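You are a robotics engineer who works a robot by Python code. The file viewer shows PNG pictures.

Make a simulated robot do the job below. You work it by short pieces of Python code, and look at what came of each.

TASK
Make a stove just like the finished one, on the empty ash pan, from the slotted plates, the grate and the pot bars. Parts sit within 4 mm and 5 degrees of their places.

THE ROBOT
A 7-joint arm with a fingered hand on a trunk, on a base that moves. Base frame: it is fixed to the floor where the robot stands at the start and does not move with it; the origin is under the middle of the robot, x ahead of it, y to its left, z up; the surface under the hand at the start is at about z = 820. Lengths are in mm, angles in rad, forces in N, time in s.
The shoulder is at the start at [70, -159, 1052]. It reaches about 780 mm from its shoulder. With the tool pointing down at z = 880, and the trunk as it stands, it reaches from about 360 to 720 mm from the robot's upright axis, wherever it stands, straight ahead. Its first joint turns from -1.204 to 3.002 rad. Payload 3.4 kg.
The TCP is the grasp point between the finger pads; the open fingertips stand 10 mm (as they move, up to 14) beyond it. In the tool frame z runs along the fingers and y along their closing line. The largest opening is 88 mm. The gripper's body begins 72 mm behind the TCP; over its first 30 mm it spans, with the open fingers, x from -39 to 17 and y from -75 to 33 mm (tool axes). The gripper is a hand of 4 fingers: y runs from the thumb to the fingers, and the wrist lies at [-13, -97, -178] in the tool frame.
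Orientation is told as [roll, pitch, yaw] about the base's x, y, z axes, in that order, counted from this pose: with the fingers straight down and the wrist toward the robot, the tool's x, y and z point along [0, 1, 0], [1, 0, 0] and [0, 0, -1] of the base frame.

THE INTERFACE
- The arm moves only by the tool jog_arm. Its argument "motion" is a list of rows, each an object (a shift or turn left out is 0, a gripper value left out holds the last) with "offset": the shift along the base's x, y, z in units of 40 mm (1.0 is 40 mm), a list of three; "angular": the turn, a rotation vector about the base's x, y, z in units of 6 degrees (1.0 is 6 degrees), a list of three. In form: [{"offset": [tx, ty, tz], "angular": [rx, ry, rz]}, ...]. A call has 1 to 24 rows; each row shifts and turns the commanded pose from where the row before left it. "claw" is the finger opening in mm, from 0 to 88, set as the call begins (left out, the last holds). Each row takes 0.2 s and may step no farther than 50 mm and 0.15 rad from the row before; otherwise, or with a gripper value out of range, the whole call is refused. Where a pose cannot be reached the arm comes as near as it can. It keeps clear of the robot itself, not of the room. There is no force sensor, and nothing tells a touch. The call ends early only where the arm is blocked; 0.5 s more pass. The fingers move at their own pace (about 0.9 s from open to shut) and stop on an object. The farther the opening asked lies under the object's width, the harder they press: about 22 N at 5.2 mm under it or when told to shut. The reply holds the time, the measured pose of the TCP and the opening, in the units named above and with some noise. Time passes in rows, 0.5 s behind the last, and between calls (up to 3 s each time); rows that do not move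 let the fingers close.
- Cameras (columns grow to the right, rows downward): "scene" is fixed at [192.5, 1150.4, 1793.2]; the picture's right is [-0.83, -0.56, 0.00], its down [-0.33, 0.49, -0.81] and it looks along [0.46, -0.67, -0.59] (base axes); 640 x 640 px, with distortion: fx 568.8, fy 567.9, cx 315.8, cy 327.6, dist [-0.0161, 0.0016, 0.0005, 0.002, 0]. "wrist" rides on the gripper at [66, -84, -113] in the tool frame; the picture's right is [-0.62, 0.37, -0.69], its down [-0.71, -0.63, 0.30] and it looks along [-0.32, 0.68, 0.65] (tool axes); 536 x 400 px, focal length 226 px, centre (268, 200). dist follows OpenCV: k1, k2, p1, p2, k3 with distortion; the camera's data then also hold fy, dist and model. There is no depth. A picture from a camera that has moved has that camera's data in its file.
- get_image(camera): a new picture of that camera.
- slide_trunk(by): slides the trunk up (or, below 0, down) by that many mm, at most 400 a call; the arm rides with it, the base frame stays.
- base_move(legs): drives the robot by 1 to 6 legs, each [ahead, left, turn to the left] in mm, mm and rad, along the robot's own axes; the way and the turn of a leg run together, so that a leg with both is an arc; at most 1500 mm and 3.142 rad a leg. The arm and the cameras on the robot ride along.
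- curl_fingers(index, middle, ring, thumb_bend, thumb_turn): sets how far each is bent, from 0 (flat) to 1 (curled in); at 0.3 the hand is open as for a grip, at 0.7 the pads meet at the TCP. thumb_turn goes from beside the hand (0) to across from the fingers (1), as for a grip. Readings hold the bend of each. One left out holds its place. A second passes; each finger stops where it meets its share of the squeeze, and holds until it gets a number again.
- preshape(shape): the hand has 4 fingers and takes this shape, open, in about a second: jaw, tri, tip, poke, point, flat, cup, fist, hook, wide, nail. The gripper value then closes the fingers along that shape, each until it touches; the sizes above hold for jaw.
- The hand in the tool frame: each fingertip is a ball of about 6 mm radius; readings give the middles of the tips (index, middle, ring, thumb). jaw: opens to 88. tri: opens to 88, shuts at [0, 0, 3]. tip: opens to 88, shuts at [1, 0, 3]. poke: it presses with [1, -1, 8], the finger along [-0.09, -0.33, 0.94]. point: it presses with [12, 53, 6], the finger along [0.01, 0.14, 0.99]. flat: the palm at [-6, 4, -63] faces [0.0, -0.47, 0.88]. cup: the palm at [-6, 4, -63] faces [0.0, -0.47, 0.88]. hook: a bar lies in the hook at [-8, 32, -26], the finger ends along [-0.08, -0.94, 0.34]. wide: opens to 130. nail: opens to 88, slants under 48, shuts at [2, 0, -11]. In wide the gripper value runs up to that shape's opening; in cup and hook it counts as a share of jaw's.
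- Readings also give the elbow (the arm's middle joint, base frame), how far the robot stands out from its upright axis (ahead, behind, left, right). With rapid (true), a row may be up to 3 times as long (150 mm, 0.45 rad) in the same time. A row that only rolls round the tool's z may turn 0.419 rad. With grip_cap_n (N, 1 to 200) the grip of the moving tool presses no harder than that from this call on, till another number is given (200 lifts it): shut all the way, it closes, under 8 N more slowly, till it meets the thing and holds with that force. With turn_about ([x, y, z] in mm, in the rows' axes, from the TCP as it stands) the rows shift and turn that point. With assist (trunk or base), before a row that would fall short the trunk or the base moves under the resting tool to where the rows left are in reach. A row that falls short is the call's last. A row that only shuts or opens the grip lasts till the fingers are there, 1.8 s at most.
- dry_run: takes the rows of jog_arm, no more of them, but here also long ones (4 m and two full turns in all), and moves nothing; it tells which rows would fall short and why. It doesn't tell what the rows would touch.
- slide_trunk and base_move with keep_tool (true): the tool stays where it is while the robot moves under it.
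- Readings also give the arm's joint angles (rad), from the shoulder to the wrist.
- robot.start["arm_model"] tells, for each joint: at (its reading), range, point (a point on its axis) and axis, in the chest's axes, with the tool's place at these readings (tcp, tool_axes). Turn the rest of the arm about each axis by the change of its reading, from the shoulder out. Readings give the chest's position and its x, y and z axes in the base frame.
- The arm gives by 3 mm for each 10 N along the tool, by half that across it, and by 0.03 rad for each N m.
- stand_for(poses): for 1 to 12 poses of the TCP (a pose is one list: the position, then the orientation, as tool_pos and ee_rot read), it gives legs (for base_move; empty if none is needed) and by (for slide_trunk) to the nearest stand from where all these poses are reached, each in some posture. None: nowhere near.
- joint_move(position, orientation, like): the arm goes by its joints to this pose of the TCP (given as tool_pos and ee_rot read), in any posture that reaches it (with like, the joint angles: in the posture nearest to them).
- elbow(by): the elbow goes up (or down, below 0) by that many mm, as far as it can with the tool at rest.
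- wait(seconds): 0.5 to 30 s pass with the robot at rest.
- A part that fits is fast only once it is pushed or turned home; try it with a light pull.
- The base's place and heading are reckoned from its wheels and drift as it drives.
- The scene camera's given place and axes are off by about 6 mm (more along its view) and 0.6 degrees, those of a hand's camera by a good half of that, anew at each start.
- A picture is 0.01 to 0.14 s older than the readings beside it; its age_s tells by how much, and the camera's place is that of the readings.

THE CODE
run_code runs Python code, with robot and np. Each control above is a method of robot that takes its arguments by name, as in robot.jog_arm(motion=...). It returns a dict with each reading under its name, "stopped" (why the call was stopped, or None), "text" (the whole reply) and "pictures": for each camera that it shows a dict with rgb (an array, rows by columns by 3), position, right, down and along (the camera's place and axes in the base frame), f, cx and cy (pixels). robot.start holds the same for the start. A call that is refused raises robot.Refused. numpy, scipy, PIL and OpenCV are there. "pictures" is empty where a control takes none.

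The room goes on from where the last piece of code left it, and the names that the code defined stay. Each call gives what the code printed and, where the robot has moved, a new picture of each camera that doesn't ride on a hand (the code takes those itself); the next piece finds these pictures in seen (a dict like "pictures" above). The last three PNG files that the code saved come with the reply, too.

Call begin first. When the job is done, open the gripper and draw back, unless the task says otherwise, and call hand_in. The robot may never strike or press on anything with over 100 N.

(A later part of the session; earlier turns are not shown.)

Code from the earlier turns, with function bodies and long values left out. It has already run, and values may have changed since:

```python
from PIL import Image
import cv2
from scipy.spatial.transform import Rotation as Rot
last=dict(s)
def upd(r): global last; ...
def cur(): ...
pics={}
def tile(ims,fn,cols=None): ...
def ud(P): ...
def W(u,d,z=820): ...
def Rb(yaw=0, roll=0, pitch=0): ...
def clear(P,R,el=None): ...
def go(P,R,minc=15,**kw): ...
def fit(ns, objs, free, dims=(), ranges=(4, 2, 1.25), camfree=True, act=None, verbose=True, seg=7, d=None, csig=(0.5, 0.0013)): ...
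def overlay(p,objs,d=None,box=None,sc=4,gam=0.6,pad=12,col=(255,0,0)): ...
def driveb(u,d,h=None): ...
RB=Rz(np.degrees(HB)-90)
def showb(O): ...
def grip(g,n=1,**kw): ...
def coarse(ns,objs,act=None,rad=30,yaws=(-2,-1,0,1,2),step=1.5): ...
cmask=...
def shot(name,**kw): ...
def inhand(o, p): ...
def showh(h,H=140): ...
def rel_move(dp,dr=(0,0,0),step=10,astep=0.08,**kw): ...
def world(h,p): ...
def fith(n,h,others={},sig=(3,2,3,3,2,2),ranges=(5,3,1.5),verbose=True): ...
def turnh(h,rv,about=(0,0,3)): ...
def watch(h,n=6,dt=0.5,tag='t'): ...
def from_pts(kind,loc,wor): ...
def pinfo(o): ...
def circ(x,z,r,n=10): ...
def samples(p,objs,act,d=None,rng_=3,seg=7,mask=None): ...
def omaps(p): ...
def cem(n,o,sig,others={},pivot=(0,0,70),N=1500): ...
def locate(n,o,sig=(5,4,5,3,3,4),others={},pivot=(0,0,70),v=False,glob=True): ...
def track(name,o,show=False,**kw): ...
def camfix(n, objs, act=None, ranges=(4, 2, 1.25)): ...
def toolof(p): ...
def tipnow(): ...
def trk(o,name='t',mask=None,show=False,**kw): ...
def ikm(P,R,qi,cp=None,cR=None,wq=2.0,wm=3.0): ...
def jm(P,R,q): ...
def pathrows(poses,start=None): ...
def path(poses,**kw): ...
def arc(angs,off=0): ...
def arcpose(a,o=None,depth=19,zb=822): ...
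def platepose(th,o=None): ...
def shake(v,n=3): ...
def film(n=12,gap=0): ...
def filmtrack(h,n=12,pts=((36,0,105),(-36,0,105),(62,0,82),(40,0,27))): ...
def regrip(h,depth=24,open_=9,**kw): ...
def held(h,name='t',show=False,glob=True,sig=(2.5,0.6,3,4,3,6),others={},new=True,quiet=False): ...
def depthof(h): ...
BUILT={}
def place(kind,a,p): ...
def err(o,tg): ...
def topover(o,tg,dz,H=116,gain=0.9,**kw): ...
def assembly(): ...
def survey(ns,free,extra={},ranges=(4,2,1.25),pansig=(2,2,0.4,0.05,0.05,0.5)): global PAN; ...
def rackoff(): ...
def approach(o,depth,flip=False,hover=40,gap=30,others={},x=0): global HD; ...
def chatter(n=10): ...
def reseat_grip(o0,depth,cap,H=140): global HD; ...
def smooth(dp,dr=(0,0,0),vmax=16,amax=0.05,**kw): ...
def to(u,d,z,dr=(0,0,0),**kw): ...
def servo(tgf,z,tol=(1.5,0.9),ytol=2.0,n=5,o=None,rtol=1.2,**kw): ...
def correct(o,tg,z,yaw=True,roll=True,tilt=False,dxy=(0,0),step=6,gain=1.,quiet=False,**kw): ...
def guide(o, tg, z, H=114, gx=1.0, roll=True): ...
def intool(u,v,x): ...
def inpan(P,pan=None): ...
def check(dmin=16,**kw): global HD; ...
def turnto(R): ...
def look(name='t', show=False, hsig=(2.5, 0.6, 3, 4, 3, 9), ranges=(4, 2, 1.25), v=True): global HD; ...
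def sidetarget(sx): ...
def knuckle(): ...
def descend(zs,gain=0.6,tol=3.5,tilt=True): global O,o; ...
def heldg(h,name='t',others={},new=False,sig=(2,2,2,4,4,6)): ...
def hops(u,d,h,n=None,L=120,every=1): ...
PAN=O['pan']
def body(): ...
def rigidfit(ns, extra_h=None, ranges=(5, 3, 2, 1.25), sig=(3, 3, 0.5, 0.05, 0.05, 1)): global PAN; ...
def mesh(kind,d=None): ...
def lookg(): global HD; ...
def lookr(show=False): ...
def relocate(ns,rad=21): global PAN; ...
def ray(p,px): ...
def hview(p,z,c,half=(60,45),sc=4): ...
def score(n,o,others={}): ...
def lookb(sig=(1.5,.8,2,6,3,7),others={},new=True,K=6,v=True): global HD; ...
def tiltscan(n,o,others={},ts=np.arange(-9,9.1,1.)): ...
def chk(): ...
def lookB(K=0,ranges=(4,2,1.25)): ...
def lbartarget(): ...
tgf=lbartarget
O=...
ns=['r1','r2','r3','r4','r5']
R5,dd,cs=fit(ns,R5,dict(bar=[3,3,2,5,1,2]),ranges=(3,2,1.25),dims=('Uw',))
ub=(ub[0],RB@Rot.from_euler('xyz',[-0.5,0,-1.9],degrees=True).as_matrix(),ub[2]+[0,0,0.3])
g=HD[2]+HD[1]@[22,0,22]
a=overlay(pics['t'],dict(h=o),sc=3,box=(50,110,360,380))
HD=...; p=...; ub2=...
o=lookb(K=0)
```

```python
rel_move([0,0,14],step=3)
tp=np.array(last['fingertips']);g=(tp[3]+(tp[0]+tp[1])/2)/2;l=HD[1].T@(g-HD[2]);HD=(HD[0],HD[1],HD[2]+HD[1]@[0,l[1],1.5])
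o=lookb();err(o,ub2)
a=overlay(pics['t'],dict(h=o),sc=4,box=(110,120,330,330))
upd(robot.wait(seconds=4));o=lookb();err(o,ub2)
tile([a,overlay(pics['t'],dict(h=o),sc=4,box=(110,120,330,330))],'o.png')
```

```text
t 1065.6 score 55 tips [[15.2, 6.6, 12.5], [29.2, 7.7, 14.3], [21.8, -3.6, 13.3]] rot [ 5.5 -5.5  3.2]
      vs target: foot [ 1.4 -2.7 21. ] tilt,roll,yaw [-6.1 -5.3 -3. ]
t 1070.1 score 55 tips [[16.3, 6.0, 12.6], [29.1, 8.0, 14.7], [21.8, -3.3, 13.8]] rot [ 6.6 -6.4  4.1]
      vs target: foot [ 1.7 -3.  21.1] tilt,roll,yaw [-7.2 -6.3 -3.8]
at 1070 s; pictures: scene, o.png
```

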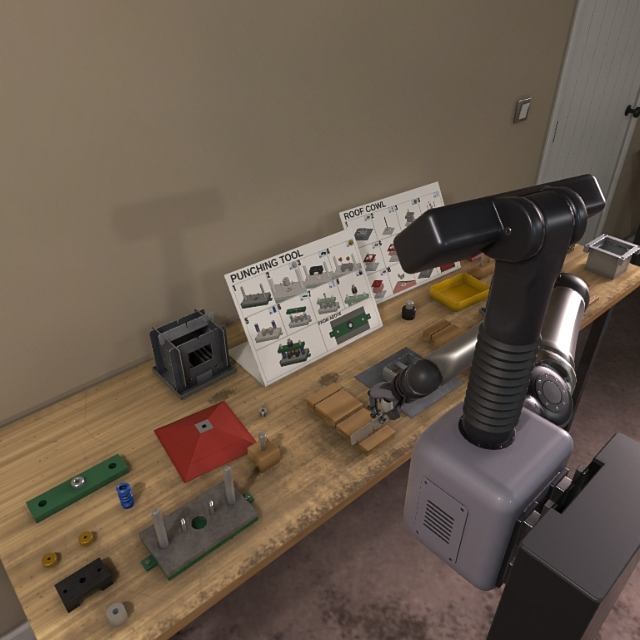

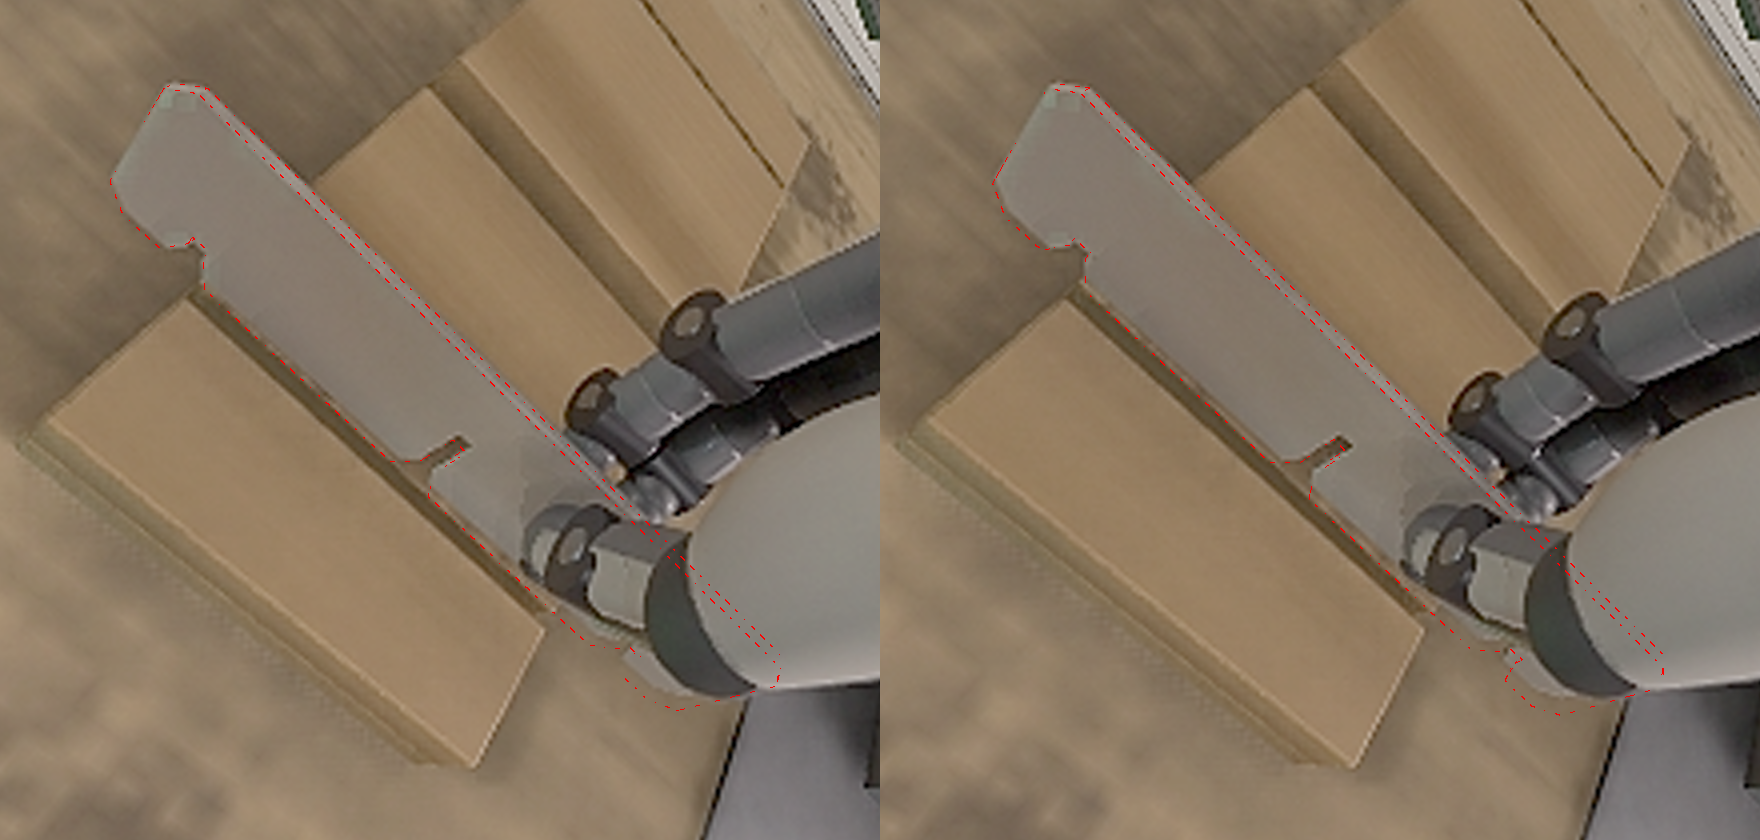

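```python
smooth([0,0,45]);chk()
to(520,180,1010);chk()
hops(780,-240,0,n=1)
o=lookb();p=pics['t']
a=overlay(p,dict(h=o),sc=7,box=(190,200,320,310))
b=(((p['rgb']/255.)**.6*255)*np.where(p['mask'][...,None]>0,1,np.array([.8,1,.8]))).astype(np.uint8)
b=Image.fromarray(b).crop((190,200,320,310)).resize((910,770),Image.LANCZOS)
tile([a,b],'o.png')
```

```text
t 1072.1 score 40 tips [[16.0, 4.4, 12.0], [28.9, 5.8, 13.7], [21.2, -5.2, 12.4]] rot [ 2.9 -4.6  1.9]
      tool [444.94  92.81] 915.9 base [ 691.04 -317.93]
t 1076.0 score 27 tips [[15.9, 4.6, 12.3], [28.8, 6.0, 14.4], [22.5, -4.2, 12.9]] rot [ 3.5 -6.   2.1]
      tool [522.42 179.84] 1011.4 base [ 691.04 -317.93]
t 1078.1 score 39 tips [[16.0, 4.4, 12.9], [28.9, 5.9, 15.1], [22.6, -4.4, 13.8]] rot [ 5.1 -6.6  2. ]
      tool [612.3  258.51] 1011.0 base [ 774.94 -237.99]
t 1078.6 score 39 tips [[15.9, 4.5, 12.8], [28.7, 6.1, 14.3], [22.2, -4.5, 13.5]] rot [ 5.2 -5.3 -0.2]
at 1079 s; pictures: scene, o.png
```

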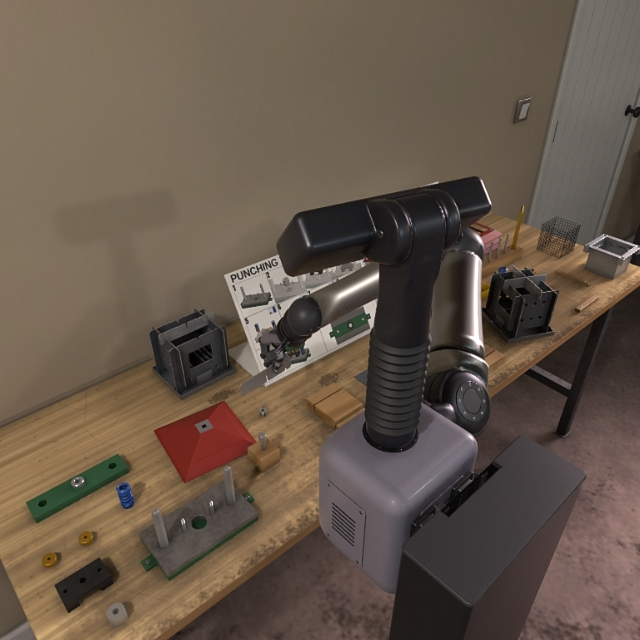

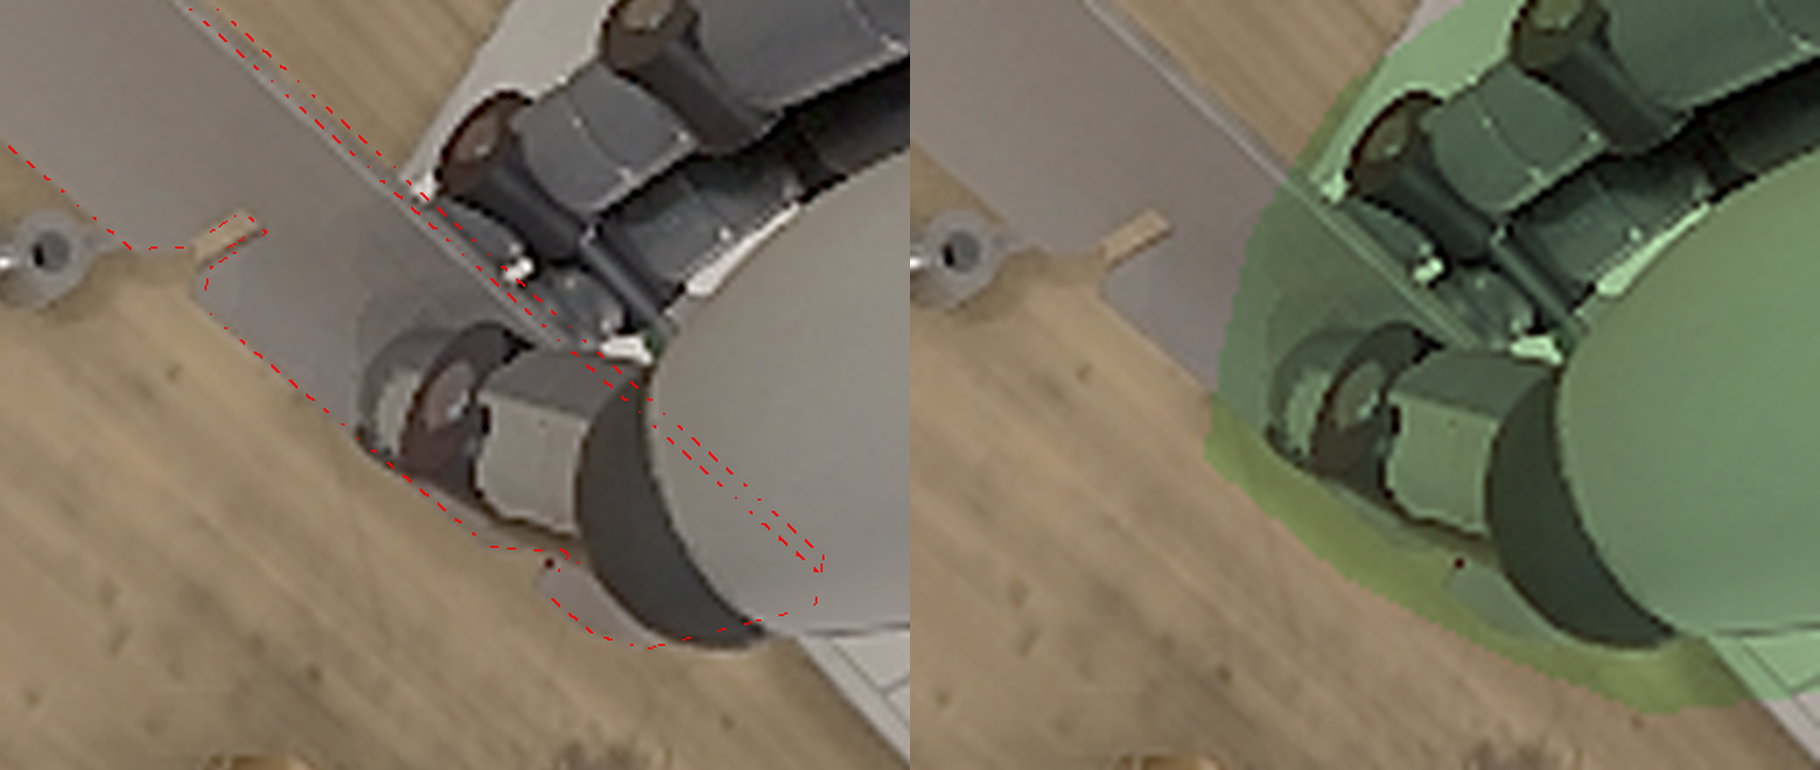

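```python
cmask0=cmask.copy()
poly=(np.array([(440,500),(500,490),(570,515),(610,540),(660,600),(660,690),(520,690),(420,570)])/7+[190,200]).round().astype(np.int32)
cmask=cv2.fillPoly(cmask0.copy(),[poly],255)
o=lookb();o=lookb()
smooth([0,0,15])
hops(860,-170,0,n=1)
hops(874,-57,10,n=2)
print(turnto(Rb(0)))
to(720,420,1028,dr=(0,0,-50));chk();print(last['joint angles'],clear(*cur(),last['elbow']))
shot('a1',save=False)
to(680,450,1028,dr=(0,0,-50));chk();print(last['joint angles'],clear(*cur(),last['elbow']))
shot('a2',save=False)
to(660,500,1028);chk();shot('a3',save=False);print(last['joint angles'],clear(*cur(),last['elbow']))
cs=relocate(['a1','a2','a3'])
def ubartarget():
    a,b=[BUILT[k][2]+BUILT[k][1]@[0,0,136] for k in('back','front')];m=BUILT['lbar'][2]+BUILT['lbar'][1]@[0,0,24];c=(a+b+m)/3;v=b-a;return place('ubar',np.degrees(np.arctan2(v[1],v[0])),[c[0],c[1],126])
tgf=ubartarget
o,O=lookB();err(o,tgf());print(inpan(tgf()[2]))
overlay(pics['t'],O,sc=2,box=(0,0,536,400)).save('o.png')
```

```text
t 1079.1 score 38 tips [[15.8, 4.2, 12.1], [28.6, 5.6, 13.4], [22.0, -4.9, 12.6]] rot [ 4.8 -4.3 -0.7]
t 1079.7 score 38 tips [[16.1, 4.5, 12.7], [28.7, 4.7, 13.6], [22.6, -4.4, 13.4]] rot [ 5.5 -4.7  1.1]
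t 1083.6 score 34 tips [[15.1, 6.0, 13.2], [30.3, 5.9, 13.7], [21.5, -5.2, 13.9]] rot [ 3.7 -5.8  4.7]
      tool [699.01 329.55] 1027.1 base [ 863.1  -172.14]
t 1085.7 score 30 tips [[13.9, 5.7, 13.7], [31.0, 6.7, 16.1], [22.0, -4.6, 14.7]] rot [ 3.9 -8.6  4.5]
      tool [747.84 397.39] 1027.0 base [ 870.36 -112.16]
t 1087.9 score 32 tips [[14.7, 6.7, 11.9], [29.5, 5.2, 13.2], [21.6, -5.2, 13.3]] rot [ 4.5 -5.   3.1]
      tool [797.13 461.68] 1027.6 base [874.07 -56.7 ]
[-0.19 -0.37 -8.16]
Traceback (most recent call last):
  File "code157", line 9, in <module>
    to(720,420,1028,dr=(0,0,-50));chk();print(last['joint angles'],clear(*cur(),last['elbow']))
    ~~^^^^^^^^^^^^^^^^^^^^^^^^^^^
  File "code85", line 14, in to
    def to(u,d,z,dr=(0,0,0),**kw): return smooth(W(u,d,z)-cur()[0],dr,**kw)
                                          ~~~~~~^^^^^^^^^^^^^^^^^^^^^^^^^^^
  File "code85", line 4, in smooth
    assert n<=24,n
           ^^^^^
AssertionError: 26
at 1088 s; pictures: scene
```

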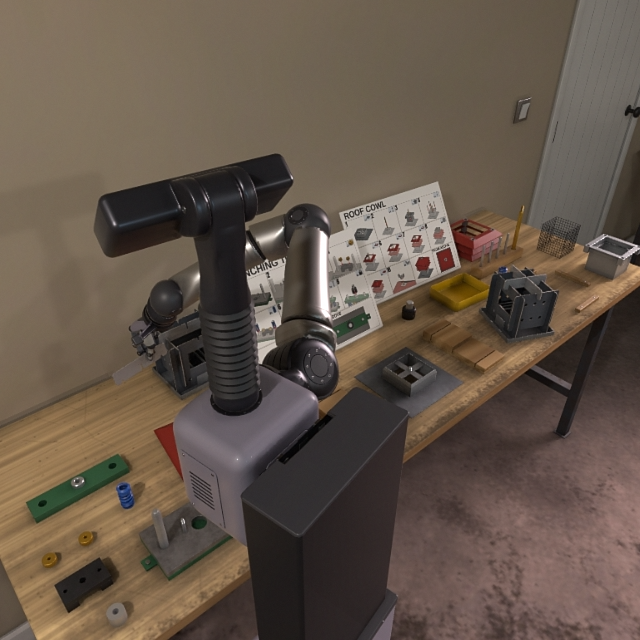

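```python
to(745,430,1028,dr=(0,0,-34));chk();print(last['joint angles'],clear(*cur(),last['elbow']))
to(710,430,1028,dr=(0,0,-32));chk();print(last['joint angles'],clear(*cur(),last['elbow']))
shot('a1',save=False)
to(680,460,1028,dr=(0,0,-29));chk();print(last['joint angles'],clear(*cur(),last['elbow']))
shot('a2',save=False)
to(660,500,1028);chk();shot('a3',save=False);print(last['joint angles'],clear(*cur(),last['elbow']))
cs=relocate(['a1','a2','a3'])
def ubartarget():
    a,b=[BUILT[k][2]+BUILT[k][1]@[0,0,136] for k in('back','front')];m=BUILT['lbar'][2]+BUILT['lbar'][1]@[0,0,24];c=(a+b+m)/3;v=b-a;return place('ubar',np.degrees(np.arctan2(v[1],v[0])),[c[0],c[1],126])
tgf=ubartarget
o,O=lookB();err(o,tgf());print(inpan(tgf()[2]))
overlay(pics['t'],O,sc=3,box=(0,70,400,380)).save('o.png')
```

```text
t 1092.3 score 34 tips [[14.3, 7.5, 13.4], [29.2, 6.0, 14.7], [21.2, -4.4, 14.8]] rot [ 4.9 -5.3  3.1]
      tool [745.56 431.48] 1027.6 base [874.07 -56.7 ]
[2.524, 0.86, 0.506, 2.238, 1.208, 1.173, -1.229] {'card': 144, 'wall': 204, 'bench': 197}
t 1096.8 score 52 tips [[15.1, 4.9, 13.7], [30.5, 5.0, 14.7], [21.7, -5.2, 15.3]] rot [ 8.8 -6.6  3.7]
      tool [710.69 429.73] 1028.2 base [874.07 -56.7 ]
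[2.461, 0.775, 0.532, 2.114, 1.424, 1.41, -0.857] {'card': 113, 'wall': 221, 'bench': 198}
t 1102.1 score 76 tips [[15.9, 4.4, 12.1], [30.3, 5.2, 13.8], [21.7, -5.1, 13.9]] rot [ 6.  -7.1  4.9]
      tool [680.36 460.87] 1026.9 base [874.07 -56.7 ]
[2.33, 0.679, 0.555, 1.782, 1.667, 1.539, -0.67] {'card': 82, 'wall': 140, 'bench': 197}
t 1104.8 score 72 tips [[15.7, 4.2, 11.5], [30.1, 4.9, 13.3], [21.4, -5.4, 13.3]] rot [ 5.7 -7.2  4.3]
      tool [658.49 499.93] 1029.2 base [874.07 -56.7 ]
[2.264, 0.66, 0.553, 1.597, 1.658, 1.511, -0.805] {'card': 44, 'wall': 101, 'bench': 199}
coarse [-1.5 -3.   0. ] 0 score 1858.0 next 1335.0
n [497, 688, 750] med 0.14 inl 0.93
   a d [-1.16  0.08 -0.11 -0.01 -0.01  0.  ] sd [0.34 0.35 0.26 0.03 0.03 0.04]
pan [1124.51  344.81  819.79] [635.67 577.8 ] -107.25
t 1105.9 score 68 tips [[15.7, 4.4, 11.8], [30.1, 5.1, 13.5], [21.4, -5.2, 13.5]] rot [ 5.5 -7.3  4.3]
      cam shift [-0.3  0.5 -0.4]      vs target: foot [ 60.6 -23.9  57.5] tilt,roll,yaw [-5.6 -7.8  1. ]
[ -0.28   0.28 126.  ]
at 1106 s; pictures: scene, o.png
```

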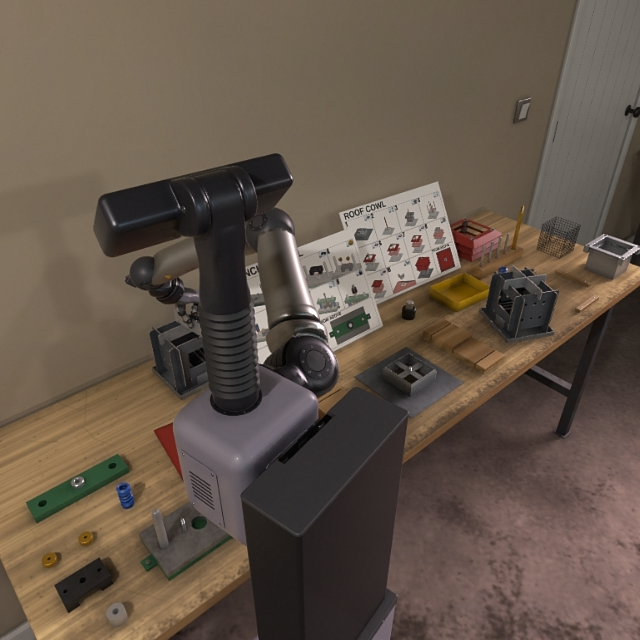

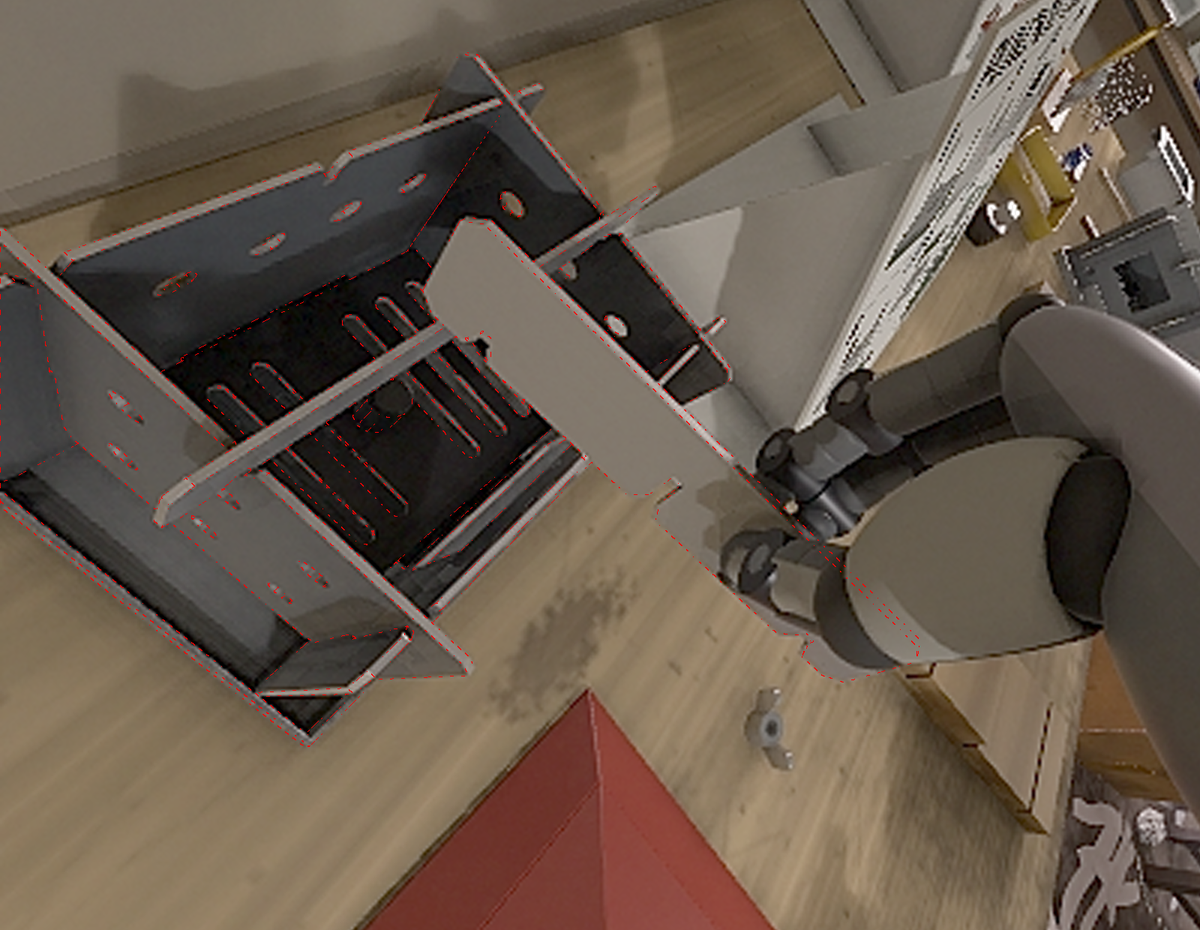

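```python
correct(o,tgf(),50,tilt=True,dxy=(20,-5),step=6);o,O=lookB();err(o,tgf());print(clear(*cur(),last['elbow']),last['joint angles'],inpan(pics['t']['C']))
correct(o,tgf(),42,tilt=True,step=4,gain=0.7);o,O=lookB();err(o,tgf())
correct(o,tgf(),37,tilt=True,step=3,gain=0.6);o,O=lookB();err(o,tgf());print(clear(*cur(),last['elbow']),last['joint angles'],inpan(pics['t']['C']))
overlay(pics['t'],O,sc=4,box=(70,110,350,370)).save('o.png')
```

```text
t 1108.3 score 59 tips [[15.2, 4.9, 12.3], [28.7, 5.1, 14.4], [22.4, -5.6, 13.8]] rot [ 9.4 -6.6  2.7]
      cam shift [-0.1  0.6  1.4]      vs target: foot [19.9 -6.7 51.6] tilt,roll,yaw [-3.7  0.6  2.1]
{'card': 21, 'wall': 79, 'bench': 185} [2.196, 0.595, 0.513, 1.515, 1.539, 1.45, -0.705] [-99.38   3.11 310.35]
t 1110.6 score 54 tips [[14.8, 4.6, 12.9], [28.7, 5.3, 14.0], [22.6, -5.5, 13.5]] rot [ 8.8 -6.7  3.7]
      cam shift [ 0.1 -0.2  0.1]      vs target: foot [-0.7  1.3 41.7] tilt,roll,yaw [-0.7  0.5 -0.5]
t 1111.9 score 74 tips [[14.8, 5.3, 12.9], [28.7, 6.1, 14.3], [22.7, -4.7, 13.2]] rot [ 5.8 -7.5  3.8]
      cam shift [ 0.6 -0.5  0.9]      vs target: foot [ 0.6  0.7 35.2] tilt,roll,yaw [ 2.7 -0.6 -0.9]
{'card': 19, 'wall': 57, 'bench': 171} [2.087, 0.527, 0.518, 1.36, 1.552, 1.452, -0.737] [-98.24  26.45 289.59]
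at 1112 s; pictures: scene, o.png
```

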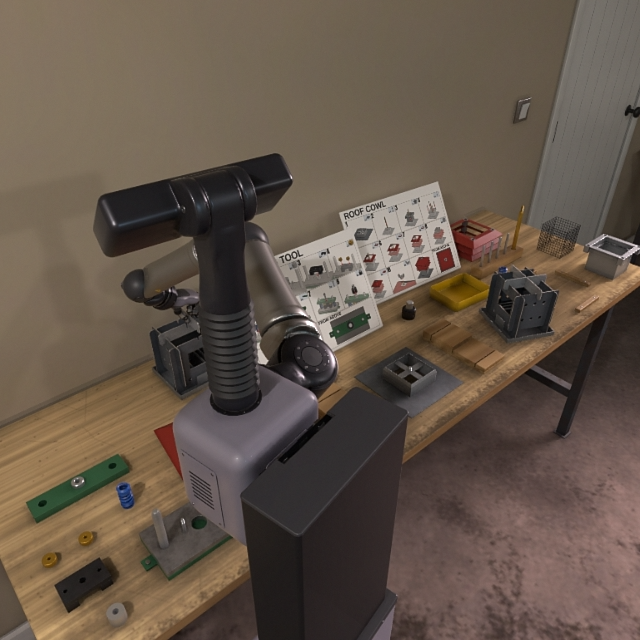

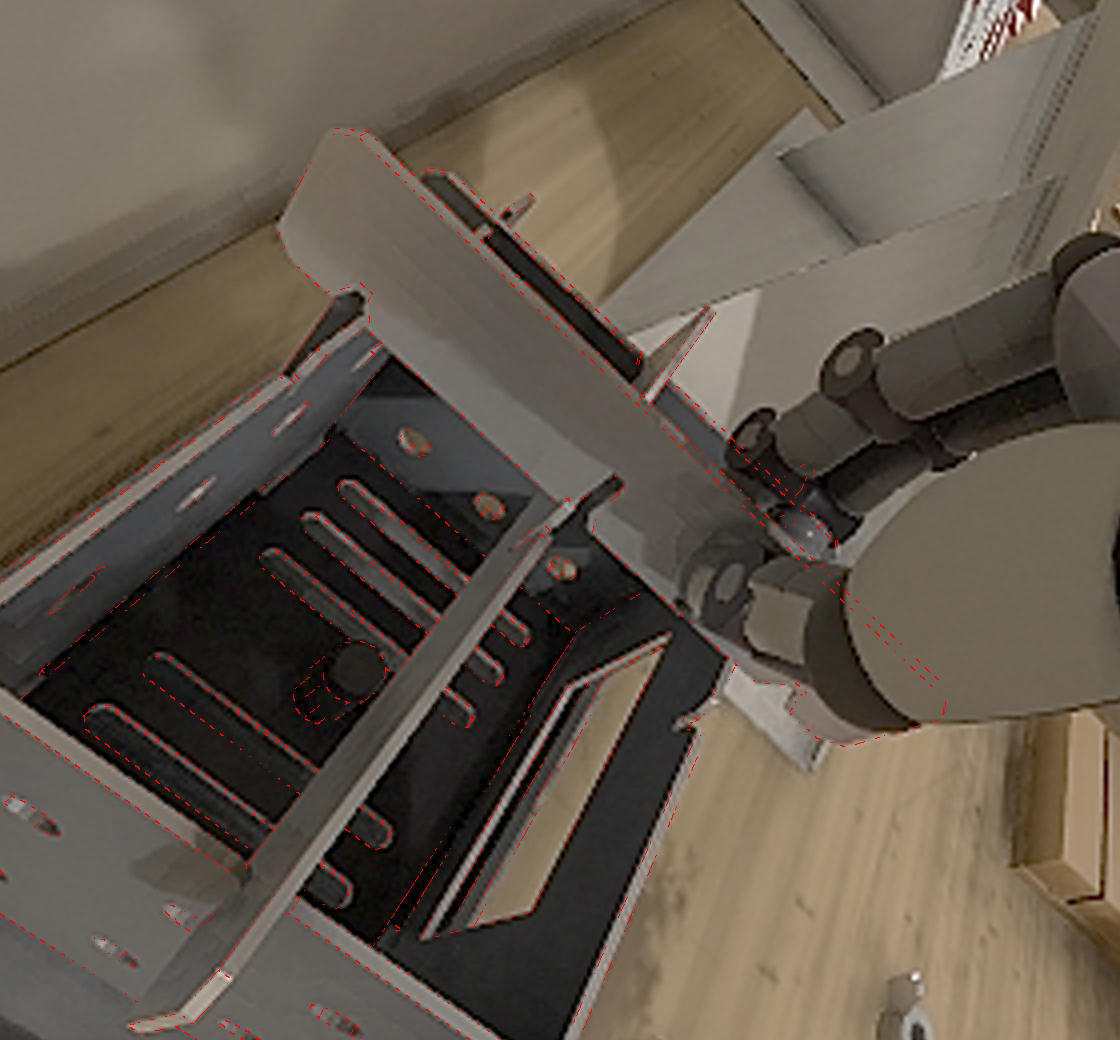

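```python
for i,z in enumerate((29,23,18)):
    correct(o,tgf(),z,tilt=(i==0),step=2.5,gain=0.6);o,O=lookB();t,r=err(o,tgf())
    if t[2]-z>3 or abs(r[1])>2.5: print('held up');break
overlay(pics['t'],O,sc=4,box=(70,110,350,370)).save('o.png')
```

```text
t 1113.3 score 77 tips [[14.8, 5.2, 12.7], [28.7, 6.0, 14.1], [22.7, -4.9, 12.9]] rot [ 5.8 -7.4  3.9]
      cam shift [-0.2  0.2  0.6]      vs target: foot [-0.2 -0.3 30.2] tilt,roll,yaw [ 0.9 -0.3  0.1]
t 1114.7 score 73 tips [[15.7, 4.7, 12.0], [29.6, 5.8, 13.6], [23.0, -5.3, 12.7]] rot [ 6.7 -8.6  5. ]
      cam shift [-0.3  0.4  0.4]      vs target: foot [ 0.2  0.3 20.7] tilt,roll,yaw [ 0.  -1.4 -1.1]
t 1116.0 score 72 tips [[15.0, 5.4, 12.9], [28.9, 6.4, 14.4], [22.2, -4.6, 13.4]] rot [ 6.  -8.   4.5]
      cam shift [0.1 0.2 0.3]      vs target: foot [ 0.  -0.6 19.3] tilt,roll,yaw [ 0.9  0.1 -0.2]
at 1116 s; pictures: scene, o.png
```

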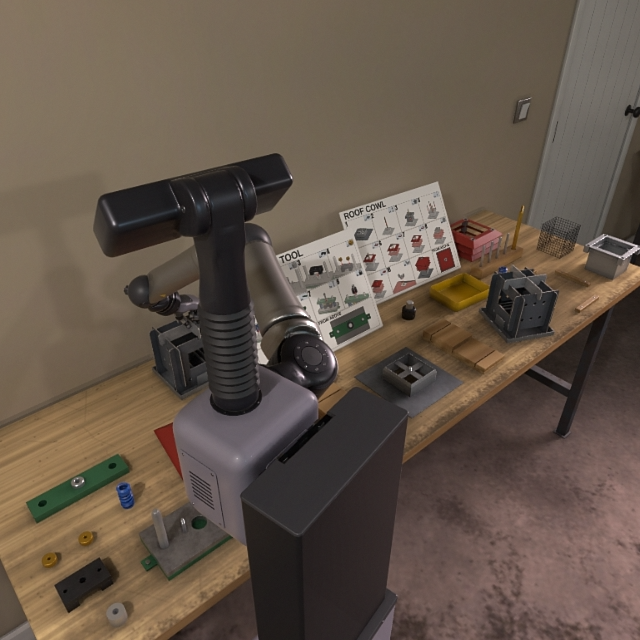

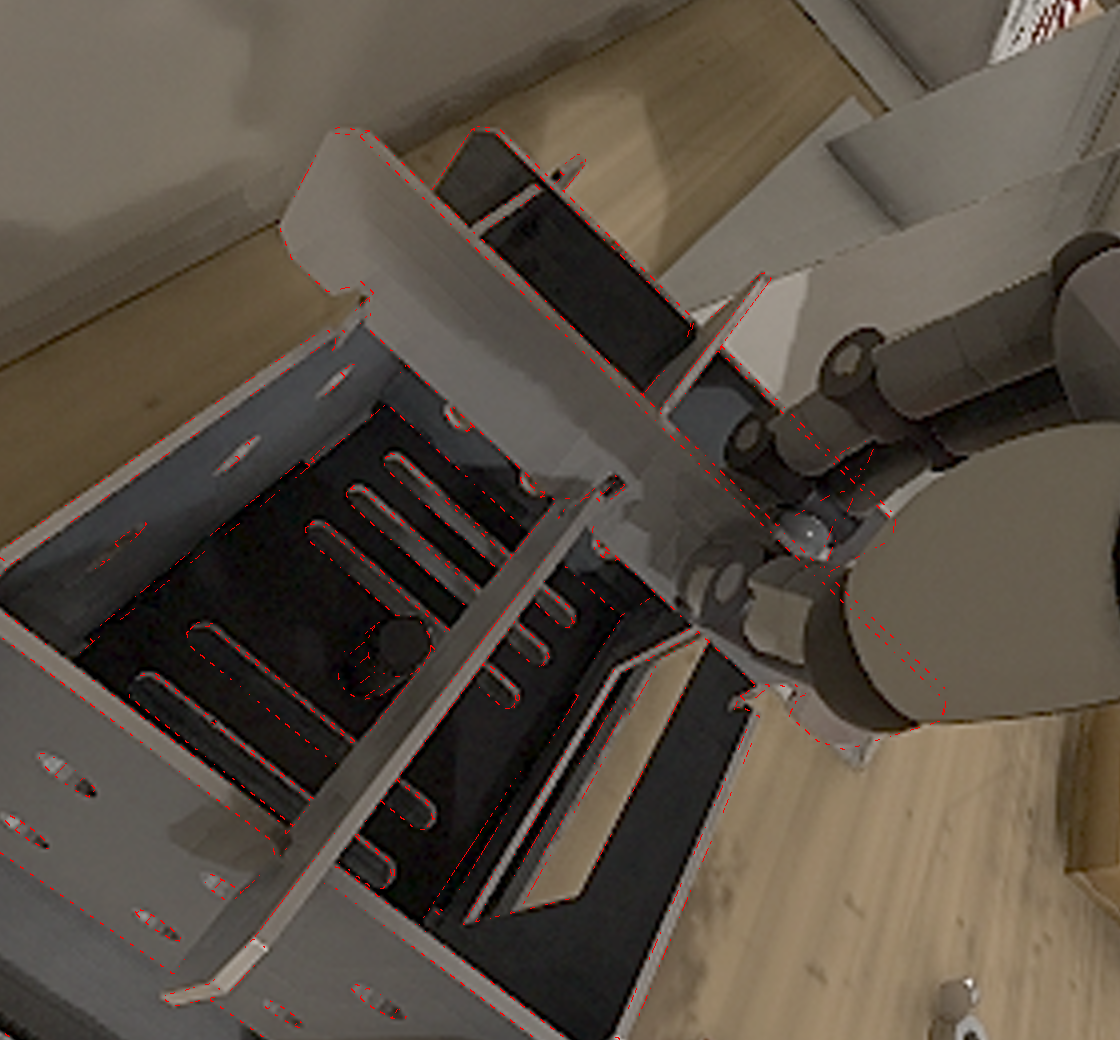

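```python
for i,z in enumerate((13,8,3)):
    correct(o,tgf(),z,tilt=False,step=2.5,gain=0.4);o,O=lookB();t,r=err(o,tgf())
    if t[2]-z>3 or abs(r[1])>2.5: print('held up');break
print([inpan(toolof(pics['t'])[0]+toolof(pics['t'])[1]@v).round(1) for v in pics['t']['tips']])
overlay(pics['t'],O,sc=4,box=(70,110,350,370)).save('o.png')
```

```text
t 1117.3 score 60 tips [[15.2, 4.1, 12.5], [29.1, 5.1, 13.9], [22.3, -5.9, 13.6]] rot [ 9.7 -7.6  4.4]
      cam shift [-0.9 -0.   0.4]      vs target: foot [ 0.4 -0.3 13.3] tilt,roll,yaw [-2.8  0.3  0.3]
t 1118.9 score 71 tips [[15.8, 3.8, 11.0], [29.7, 4.9, 12.5], [23.1, -6.2, 11.7]] rot [ 6.8 -8.4  5.3]
      cam shift [-0.1  0.6  1. ]      vs target: foot [-1.1  0.3  7. ] tilt,roll,yaw [ 0.2 -0.3 -0.9]
t 1120.1 score 56 tips [[15.6, 3.7, 12.1], [29.5, 4.7, 13.3], [22.8, -6.3, 13.1]] rot [ 9.6 -7.1  4.9]
      cam shift [ 0.1 -0.4 -0.5]      vs target: foot [-0.1  0.   3.8] tilt,roll,yaw [-2.6  0.8 -0.3]
[array([  4. , -15.5, 149.3]), array([  4.9, -29.4, 147.8]), array([ -8.7, -53. , 201.8]), array([ -6.1, -22.6, 148.6])]
at 1120 s; pictures: scene, o.png
```

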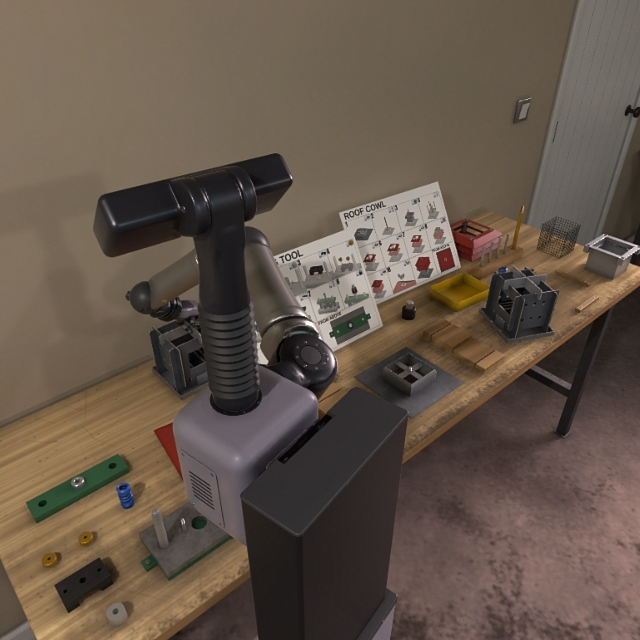

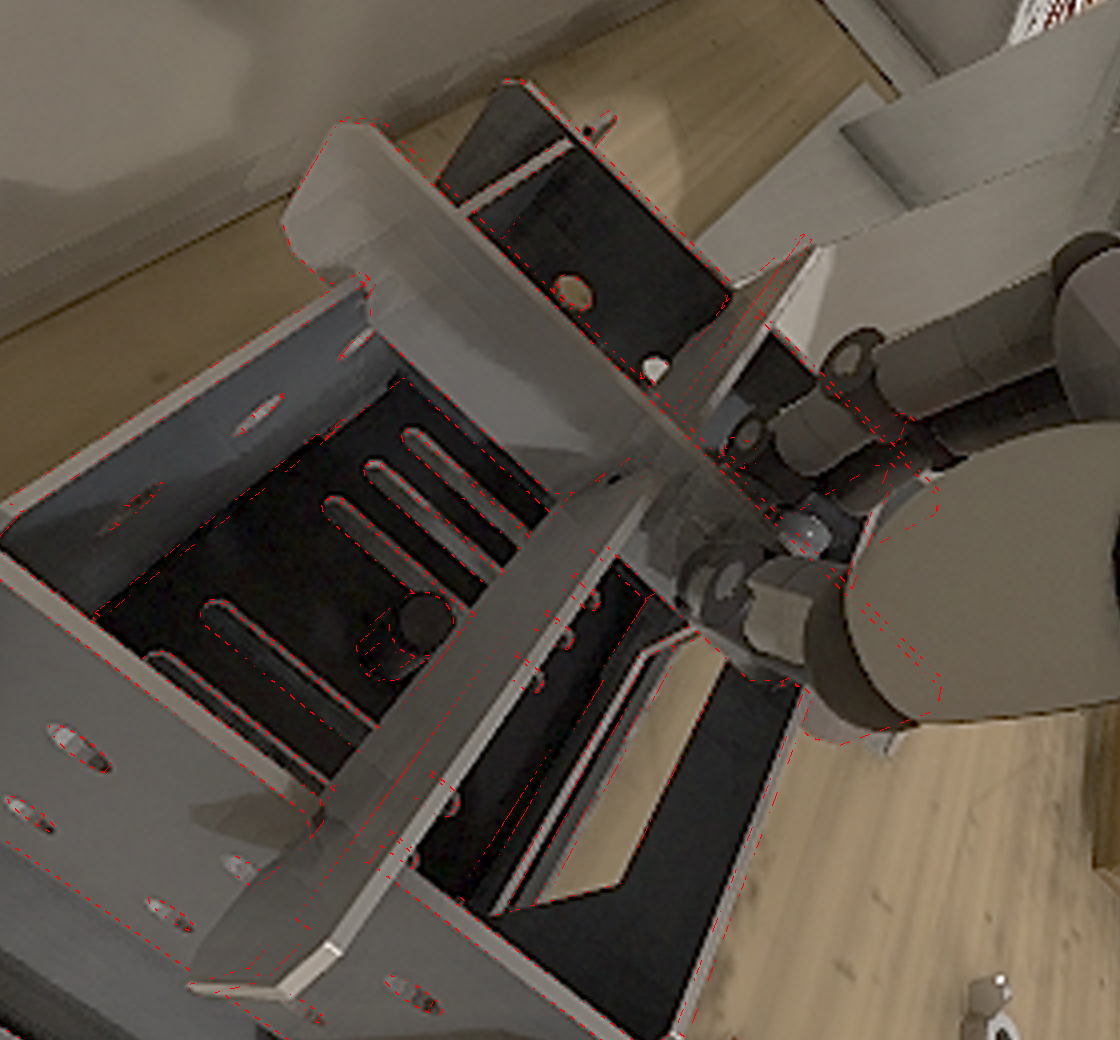

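```python
A=assembly();p=pics['t'];oth={k:v for k,v in A.items() if k!='lbar'};oth['h']=o
best=[]
for a in (-5,0,5,10,15,20):
    L=A['lbar'];Q=Rot.from_rotvec([np.radians(a),0,0]).as_matrix();pv=np.array([0,0,8.]);s=(L[0],L[1]@Q,L[2]+L[1]@(pv-Q@pv))
    b=fit(['t'],dict(b=s,**oth),dict(b=(1.5,2,2,4,2,2)),ranges=(4,2,1.25),camfree=False,verbose=False,seg=4)[0]['b'];best.append((score('t',b,oth),b))
    print(a,round(best[-1][0]),inpan(b[2]).round(1),inpan(b[2]+b[1]@[0,0,8]).round(1),Rot.from_matrix(PAN[1].T@b[1]).as_euler('xyz',degrees=True).round(1))
b=max(best,key=lambda x:x[0])[1]
a=overlay(p,dict(oth,lbar=b),sc=4,box=(100,140,330,380))
raw=Image.fromarray(((p['rgb']/255.)**.55*255).astype(np.uint8)).crop((100,140,330,380)).resize((920,960),Image.LANCZOS)
tile([a,raw],'o.png')
```

```text
-5 16 [ -1.7   1.3 125.4] [ -1.8   1.7 133.4] [-2.6 -0.3 -0.3]
0 54 [ -0.3   1.3 124.1] [ -0.5   0.6 132. ] [ 5.4 -1.2  0. ]
5 60 [ -0.1   1.1 122. ] [ -0.2   0.3 130. ] [ 5.8 -1.1  0. ]
10 85 [ -0.7   1.6 126.1] [ -0.7   0.4 134.1] [ 8.6 -0.2 -0.1]
15 50 [ -0.3   1.7 126.5] [ -0.5  -0.  134.3] [12.4 -1.4  0. ]
20 26 [ -0.4   1.9 127.7] [ -0.5  -0.6 135.3] [18.2 -0.6 -0.1]
at 1120 s; pictures: o.png
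```

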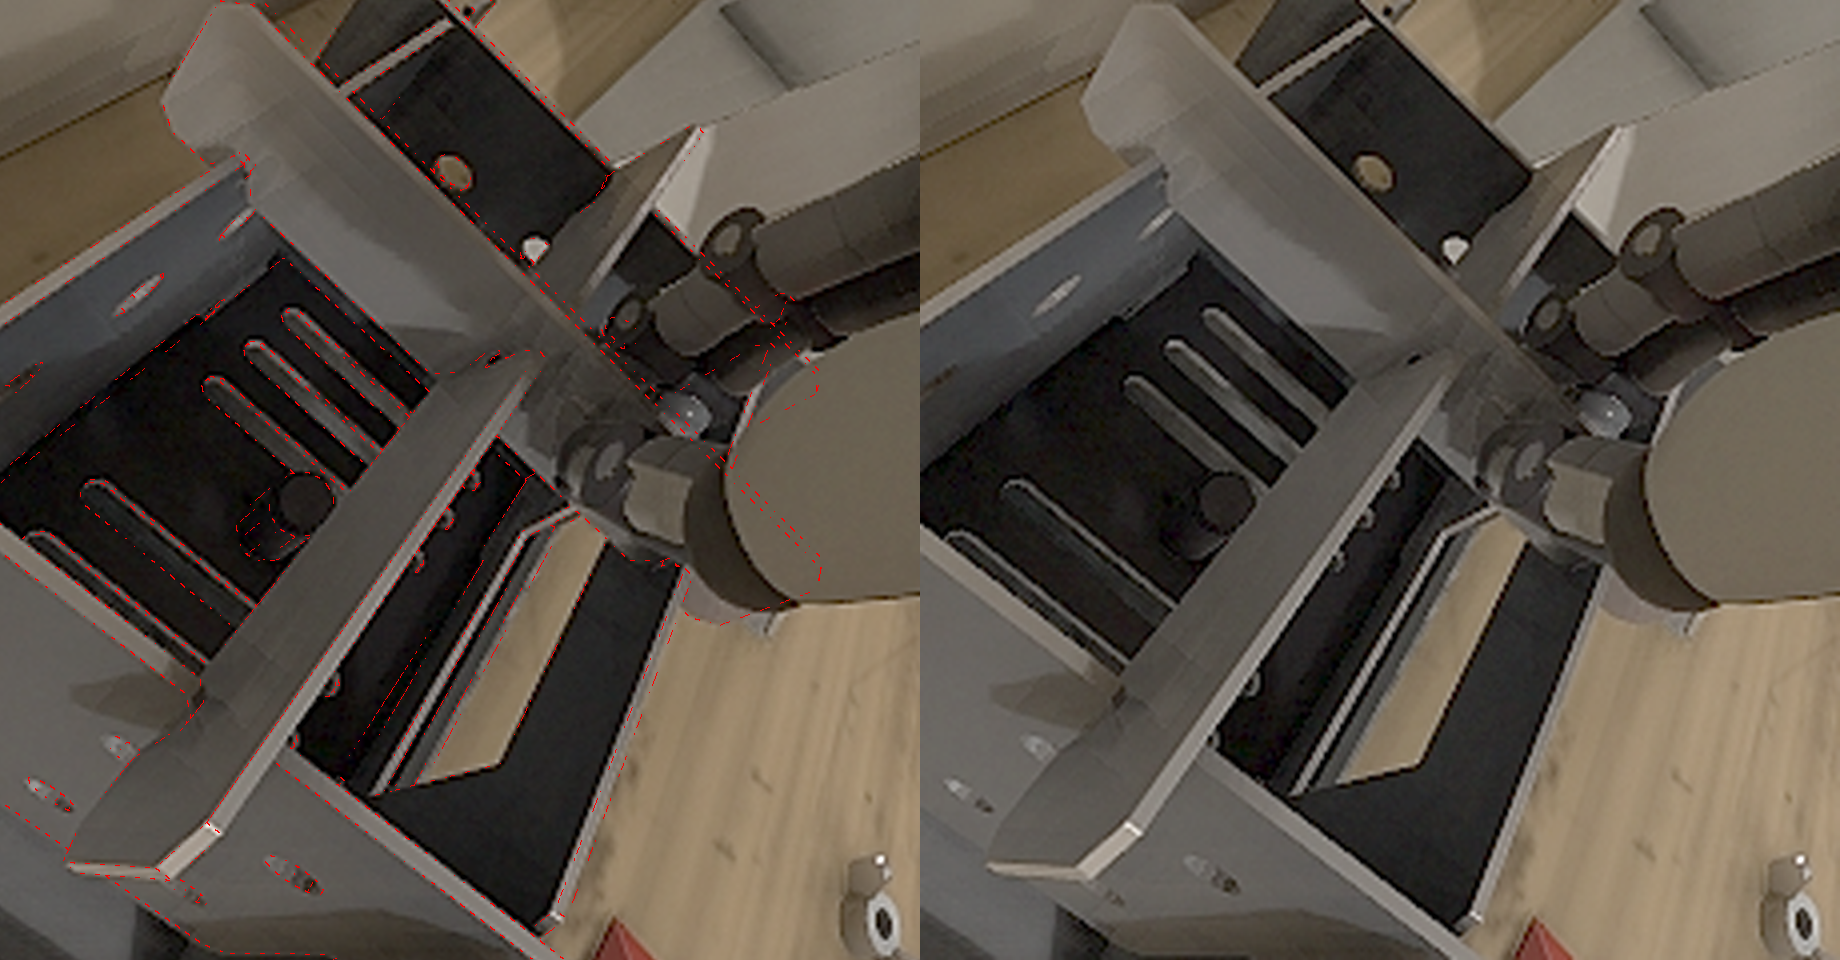

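```python
def fitl(name='t',h=None,starts=(-8,-4,0,4,8)):
    A=assembly();oth={k:v for k,v in A.items() if k!='lbar'}
    if h is not None: oth['h']=h
    L=place('lbar',-0.1,[-0.7,0.5,126]);best=[]
    for a in starts:
        Q=Rot.from_rotvec([np.radians(a),0,0]).as_matrix();pv=np.array([0,0,8.]);s=(L[0],L[1]@Q,L[2]+L[1]@(pv-Q@pv))
        b=fit([name],dict(b=s,**oth),dict(b=(1,1.5,.7,4,.5,1)),ranges=(3,2,1.25),camfree=False,verbose=False,seg=4)[0]['b'];best.append((score(name,b,oth),b))
    sc,b=max(best,key=lambda x:x[0]);BUILT['lbar']=('lbar',PAN[1].T@b[1],PAN[1].T@(b[2]-PAN[2]))
    print('   lbar',round(sc),'pivot',inpan(b[2]+b[1]@[0,0,8]).round(1),'rpy',Rot.from_matrix(PAN[1].T@b[1]).as_euler('xyz',degrees=True).round(1));return b
TG=place('ubar',np.degrees(np.arctan2(*(PAN[1].T@tgf()[1])[[1,0],0])),inpan(tgf()[2]));tgf=lambda:TG
fitl('t',o)
rel_move(PAN[1]@[0,1.0,-0.5],step=1);o,O=lookB();t,r=err(o,tgf());fitl('t',o)
overlay(pics['t'],dict(assembly(),h=o),sc=4,box=(100,140,330,380)).save('o.png')
```

```text
lbar 86 pivot [ -0.7   0.4 134.3] rpy [ 8.6 -0.3 -0.1]
t 1121.3 score 71 tips [[15.2, 4.8, 12.0], [29.1, 5.6, 13.5], [22.3, -5.3, 12.6]] rot [ 6.4 -8.1  4.1]
      cam shift [-0.1  0.7 -0.1]      vs target: foot [-0.2  0.3  3.5] tilt,roll,yaw [ 0.6 -0.1  0.3]
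   lbar 87 pivot [ -0.9   0.6 133.9] rpy [ 0.2  0.  -0.2]
at 1121 s; pictures: scene, o.png
```

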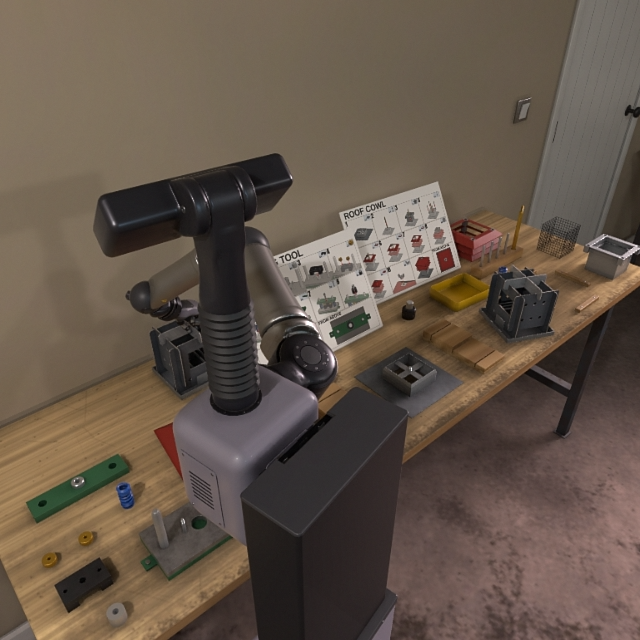

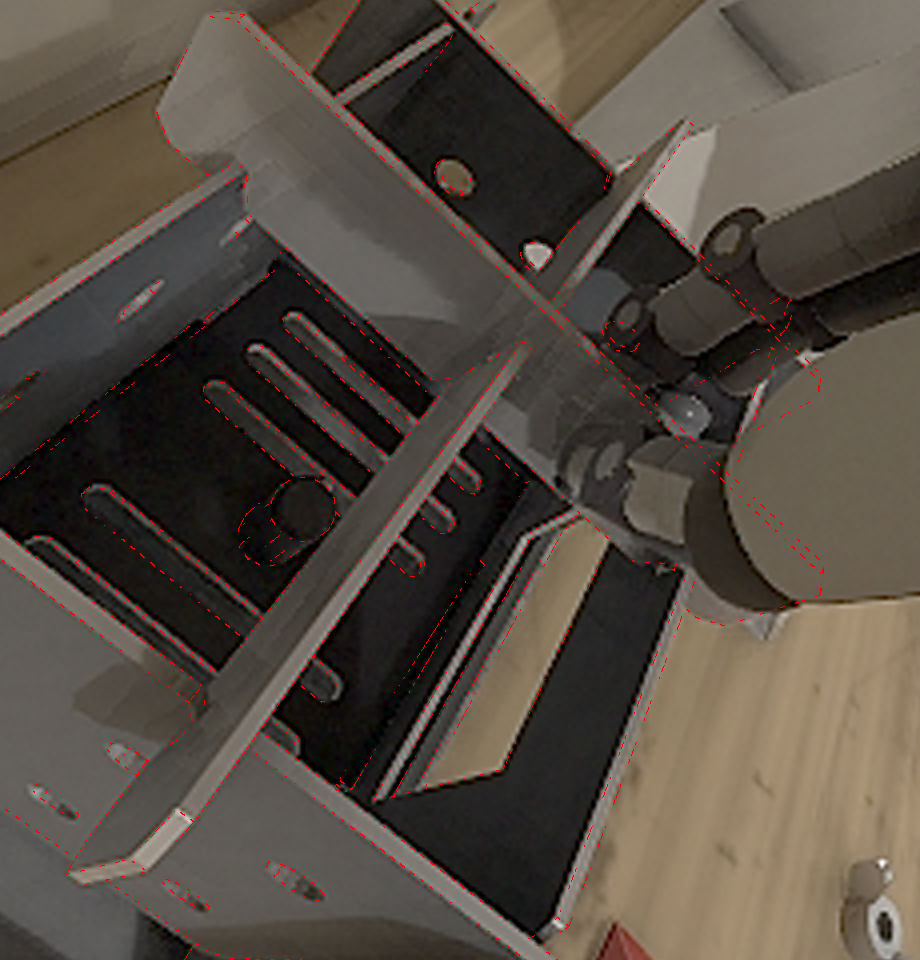

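```python
rel_move([0,0,-4.2],step=1.5);o,O=lookB();t,r=err(o,tgf());fitl('t',o)
overlay(pics['t'],dict(assembly(),h=o),sc=4,box=(100,140,330,380)).save('o.png')
```

```text
t 1122.5 score 67 tips [[15.6, 2.9, 10.1], [30.4, 4.1, 12.4], [23.6, -5.3, 12.1]] rot [ 9.1 -8.5  5.4]
      cam shift [ 0.1  0.1 -0.1]      vs target: foot [-1.   0.7 -1.4] tilt,roll,yaw [-2.1 -0.5 -0.9]
   lbar 87 pivot [ -0.8   0.6 134. ] rpy [ 0.1  0.  -0.2]
at 1123 s; pictures: scene, o.png
```

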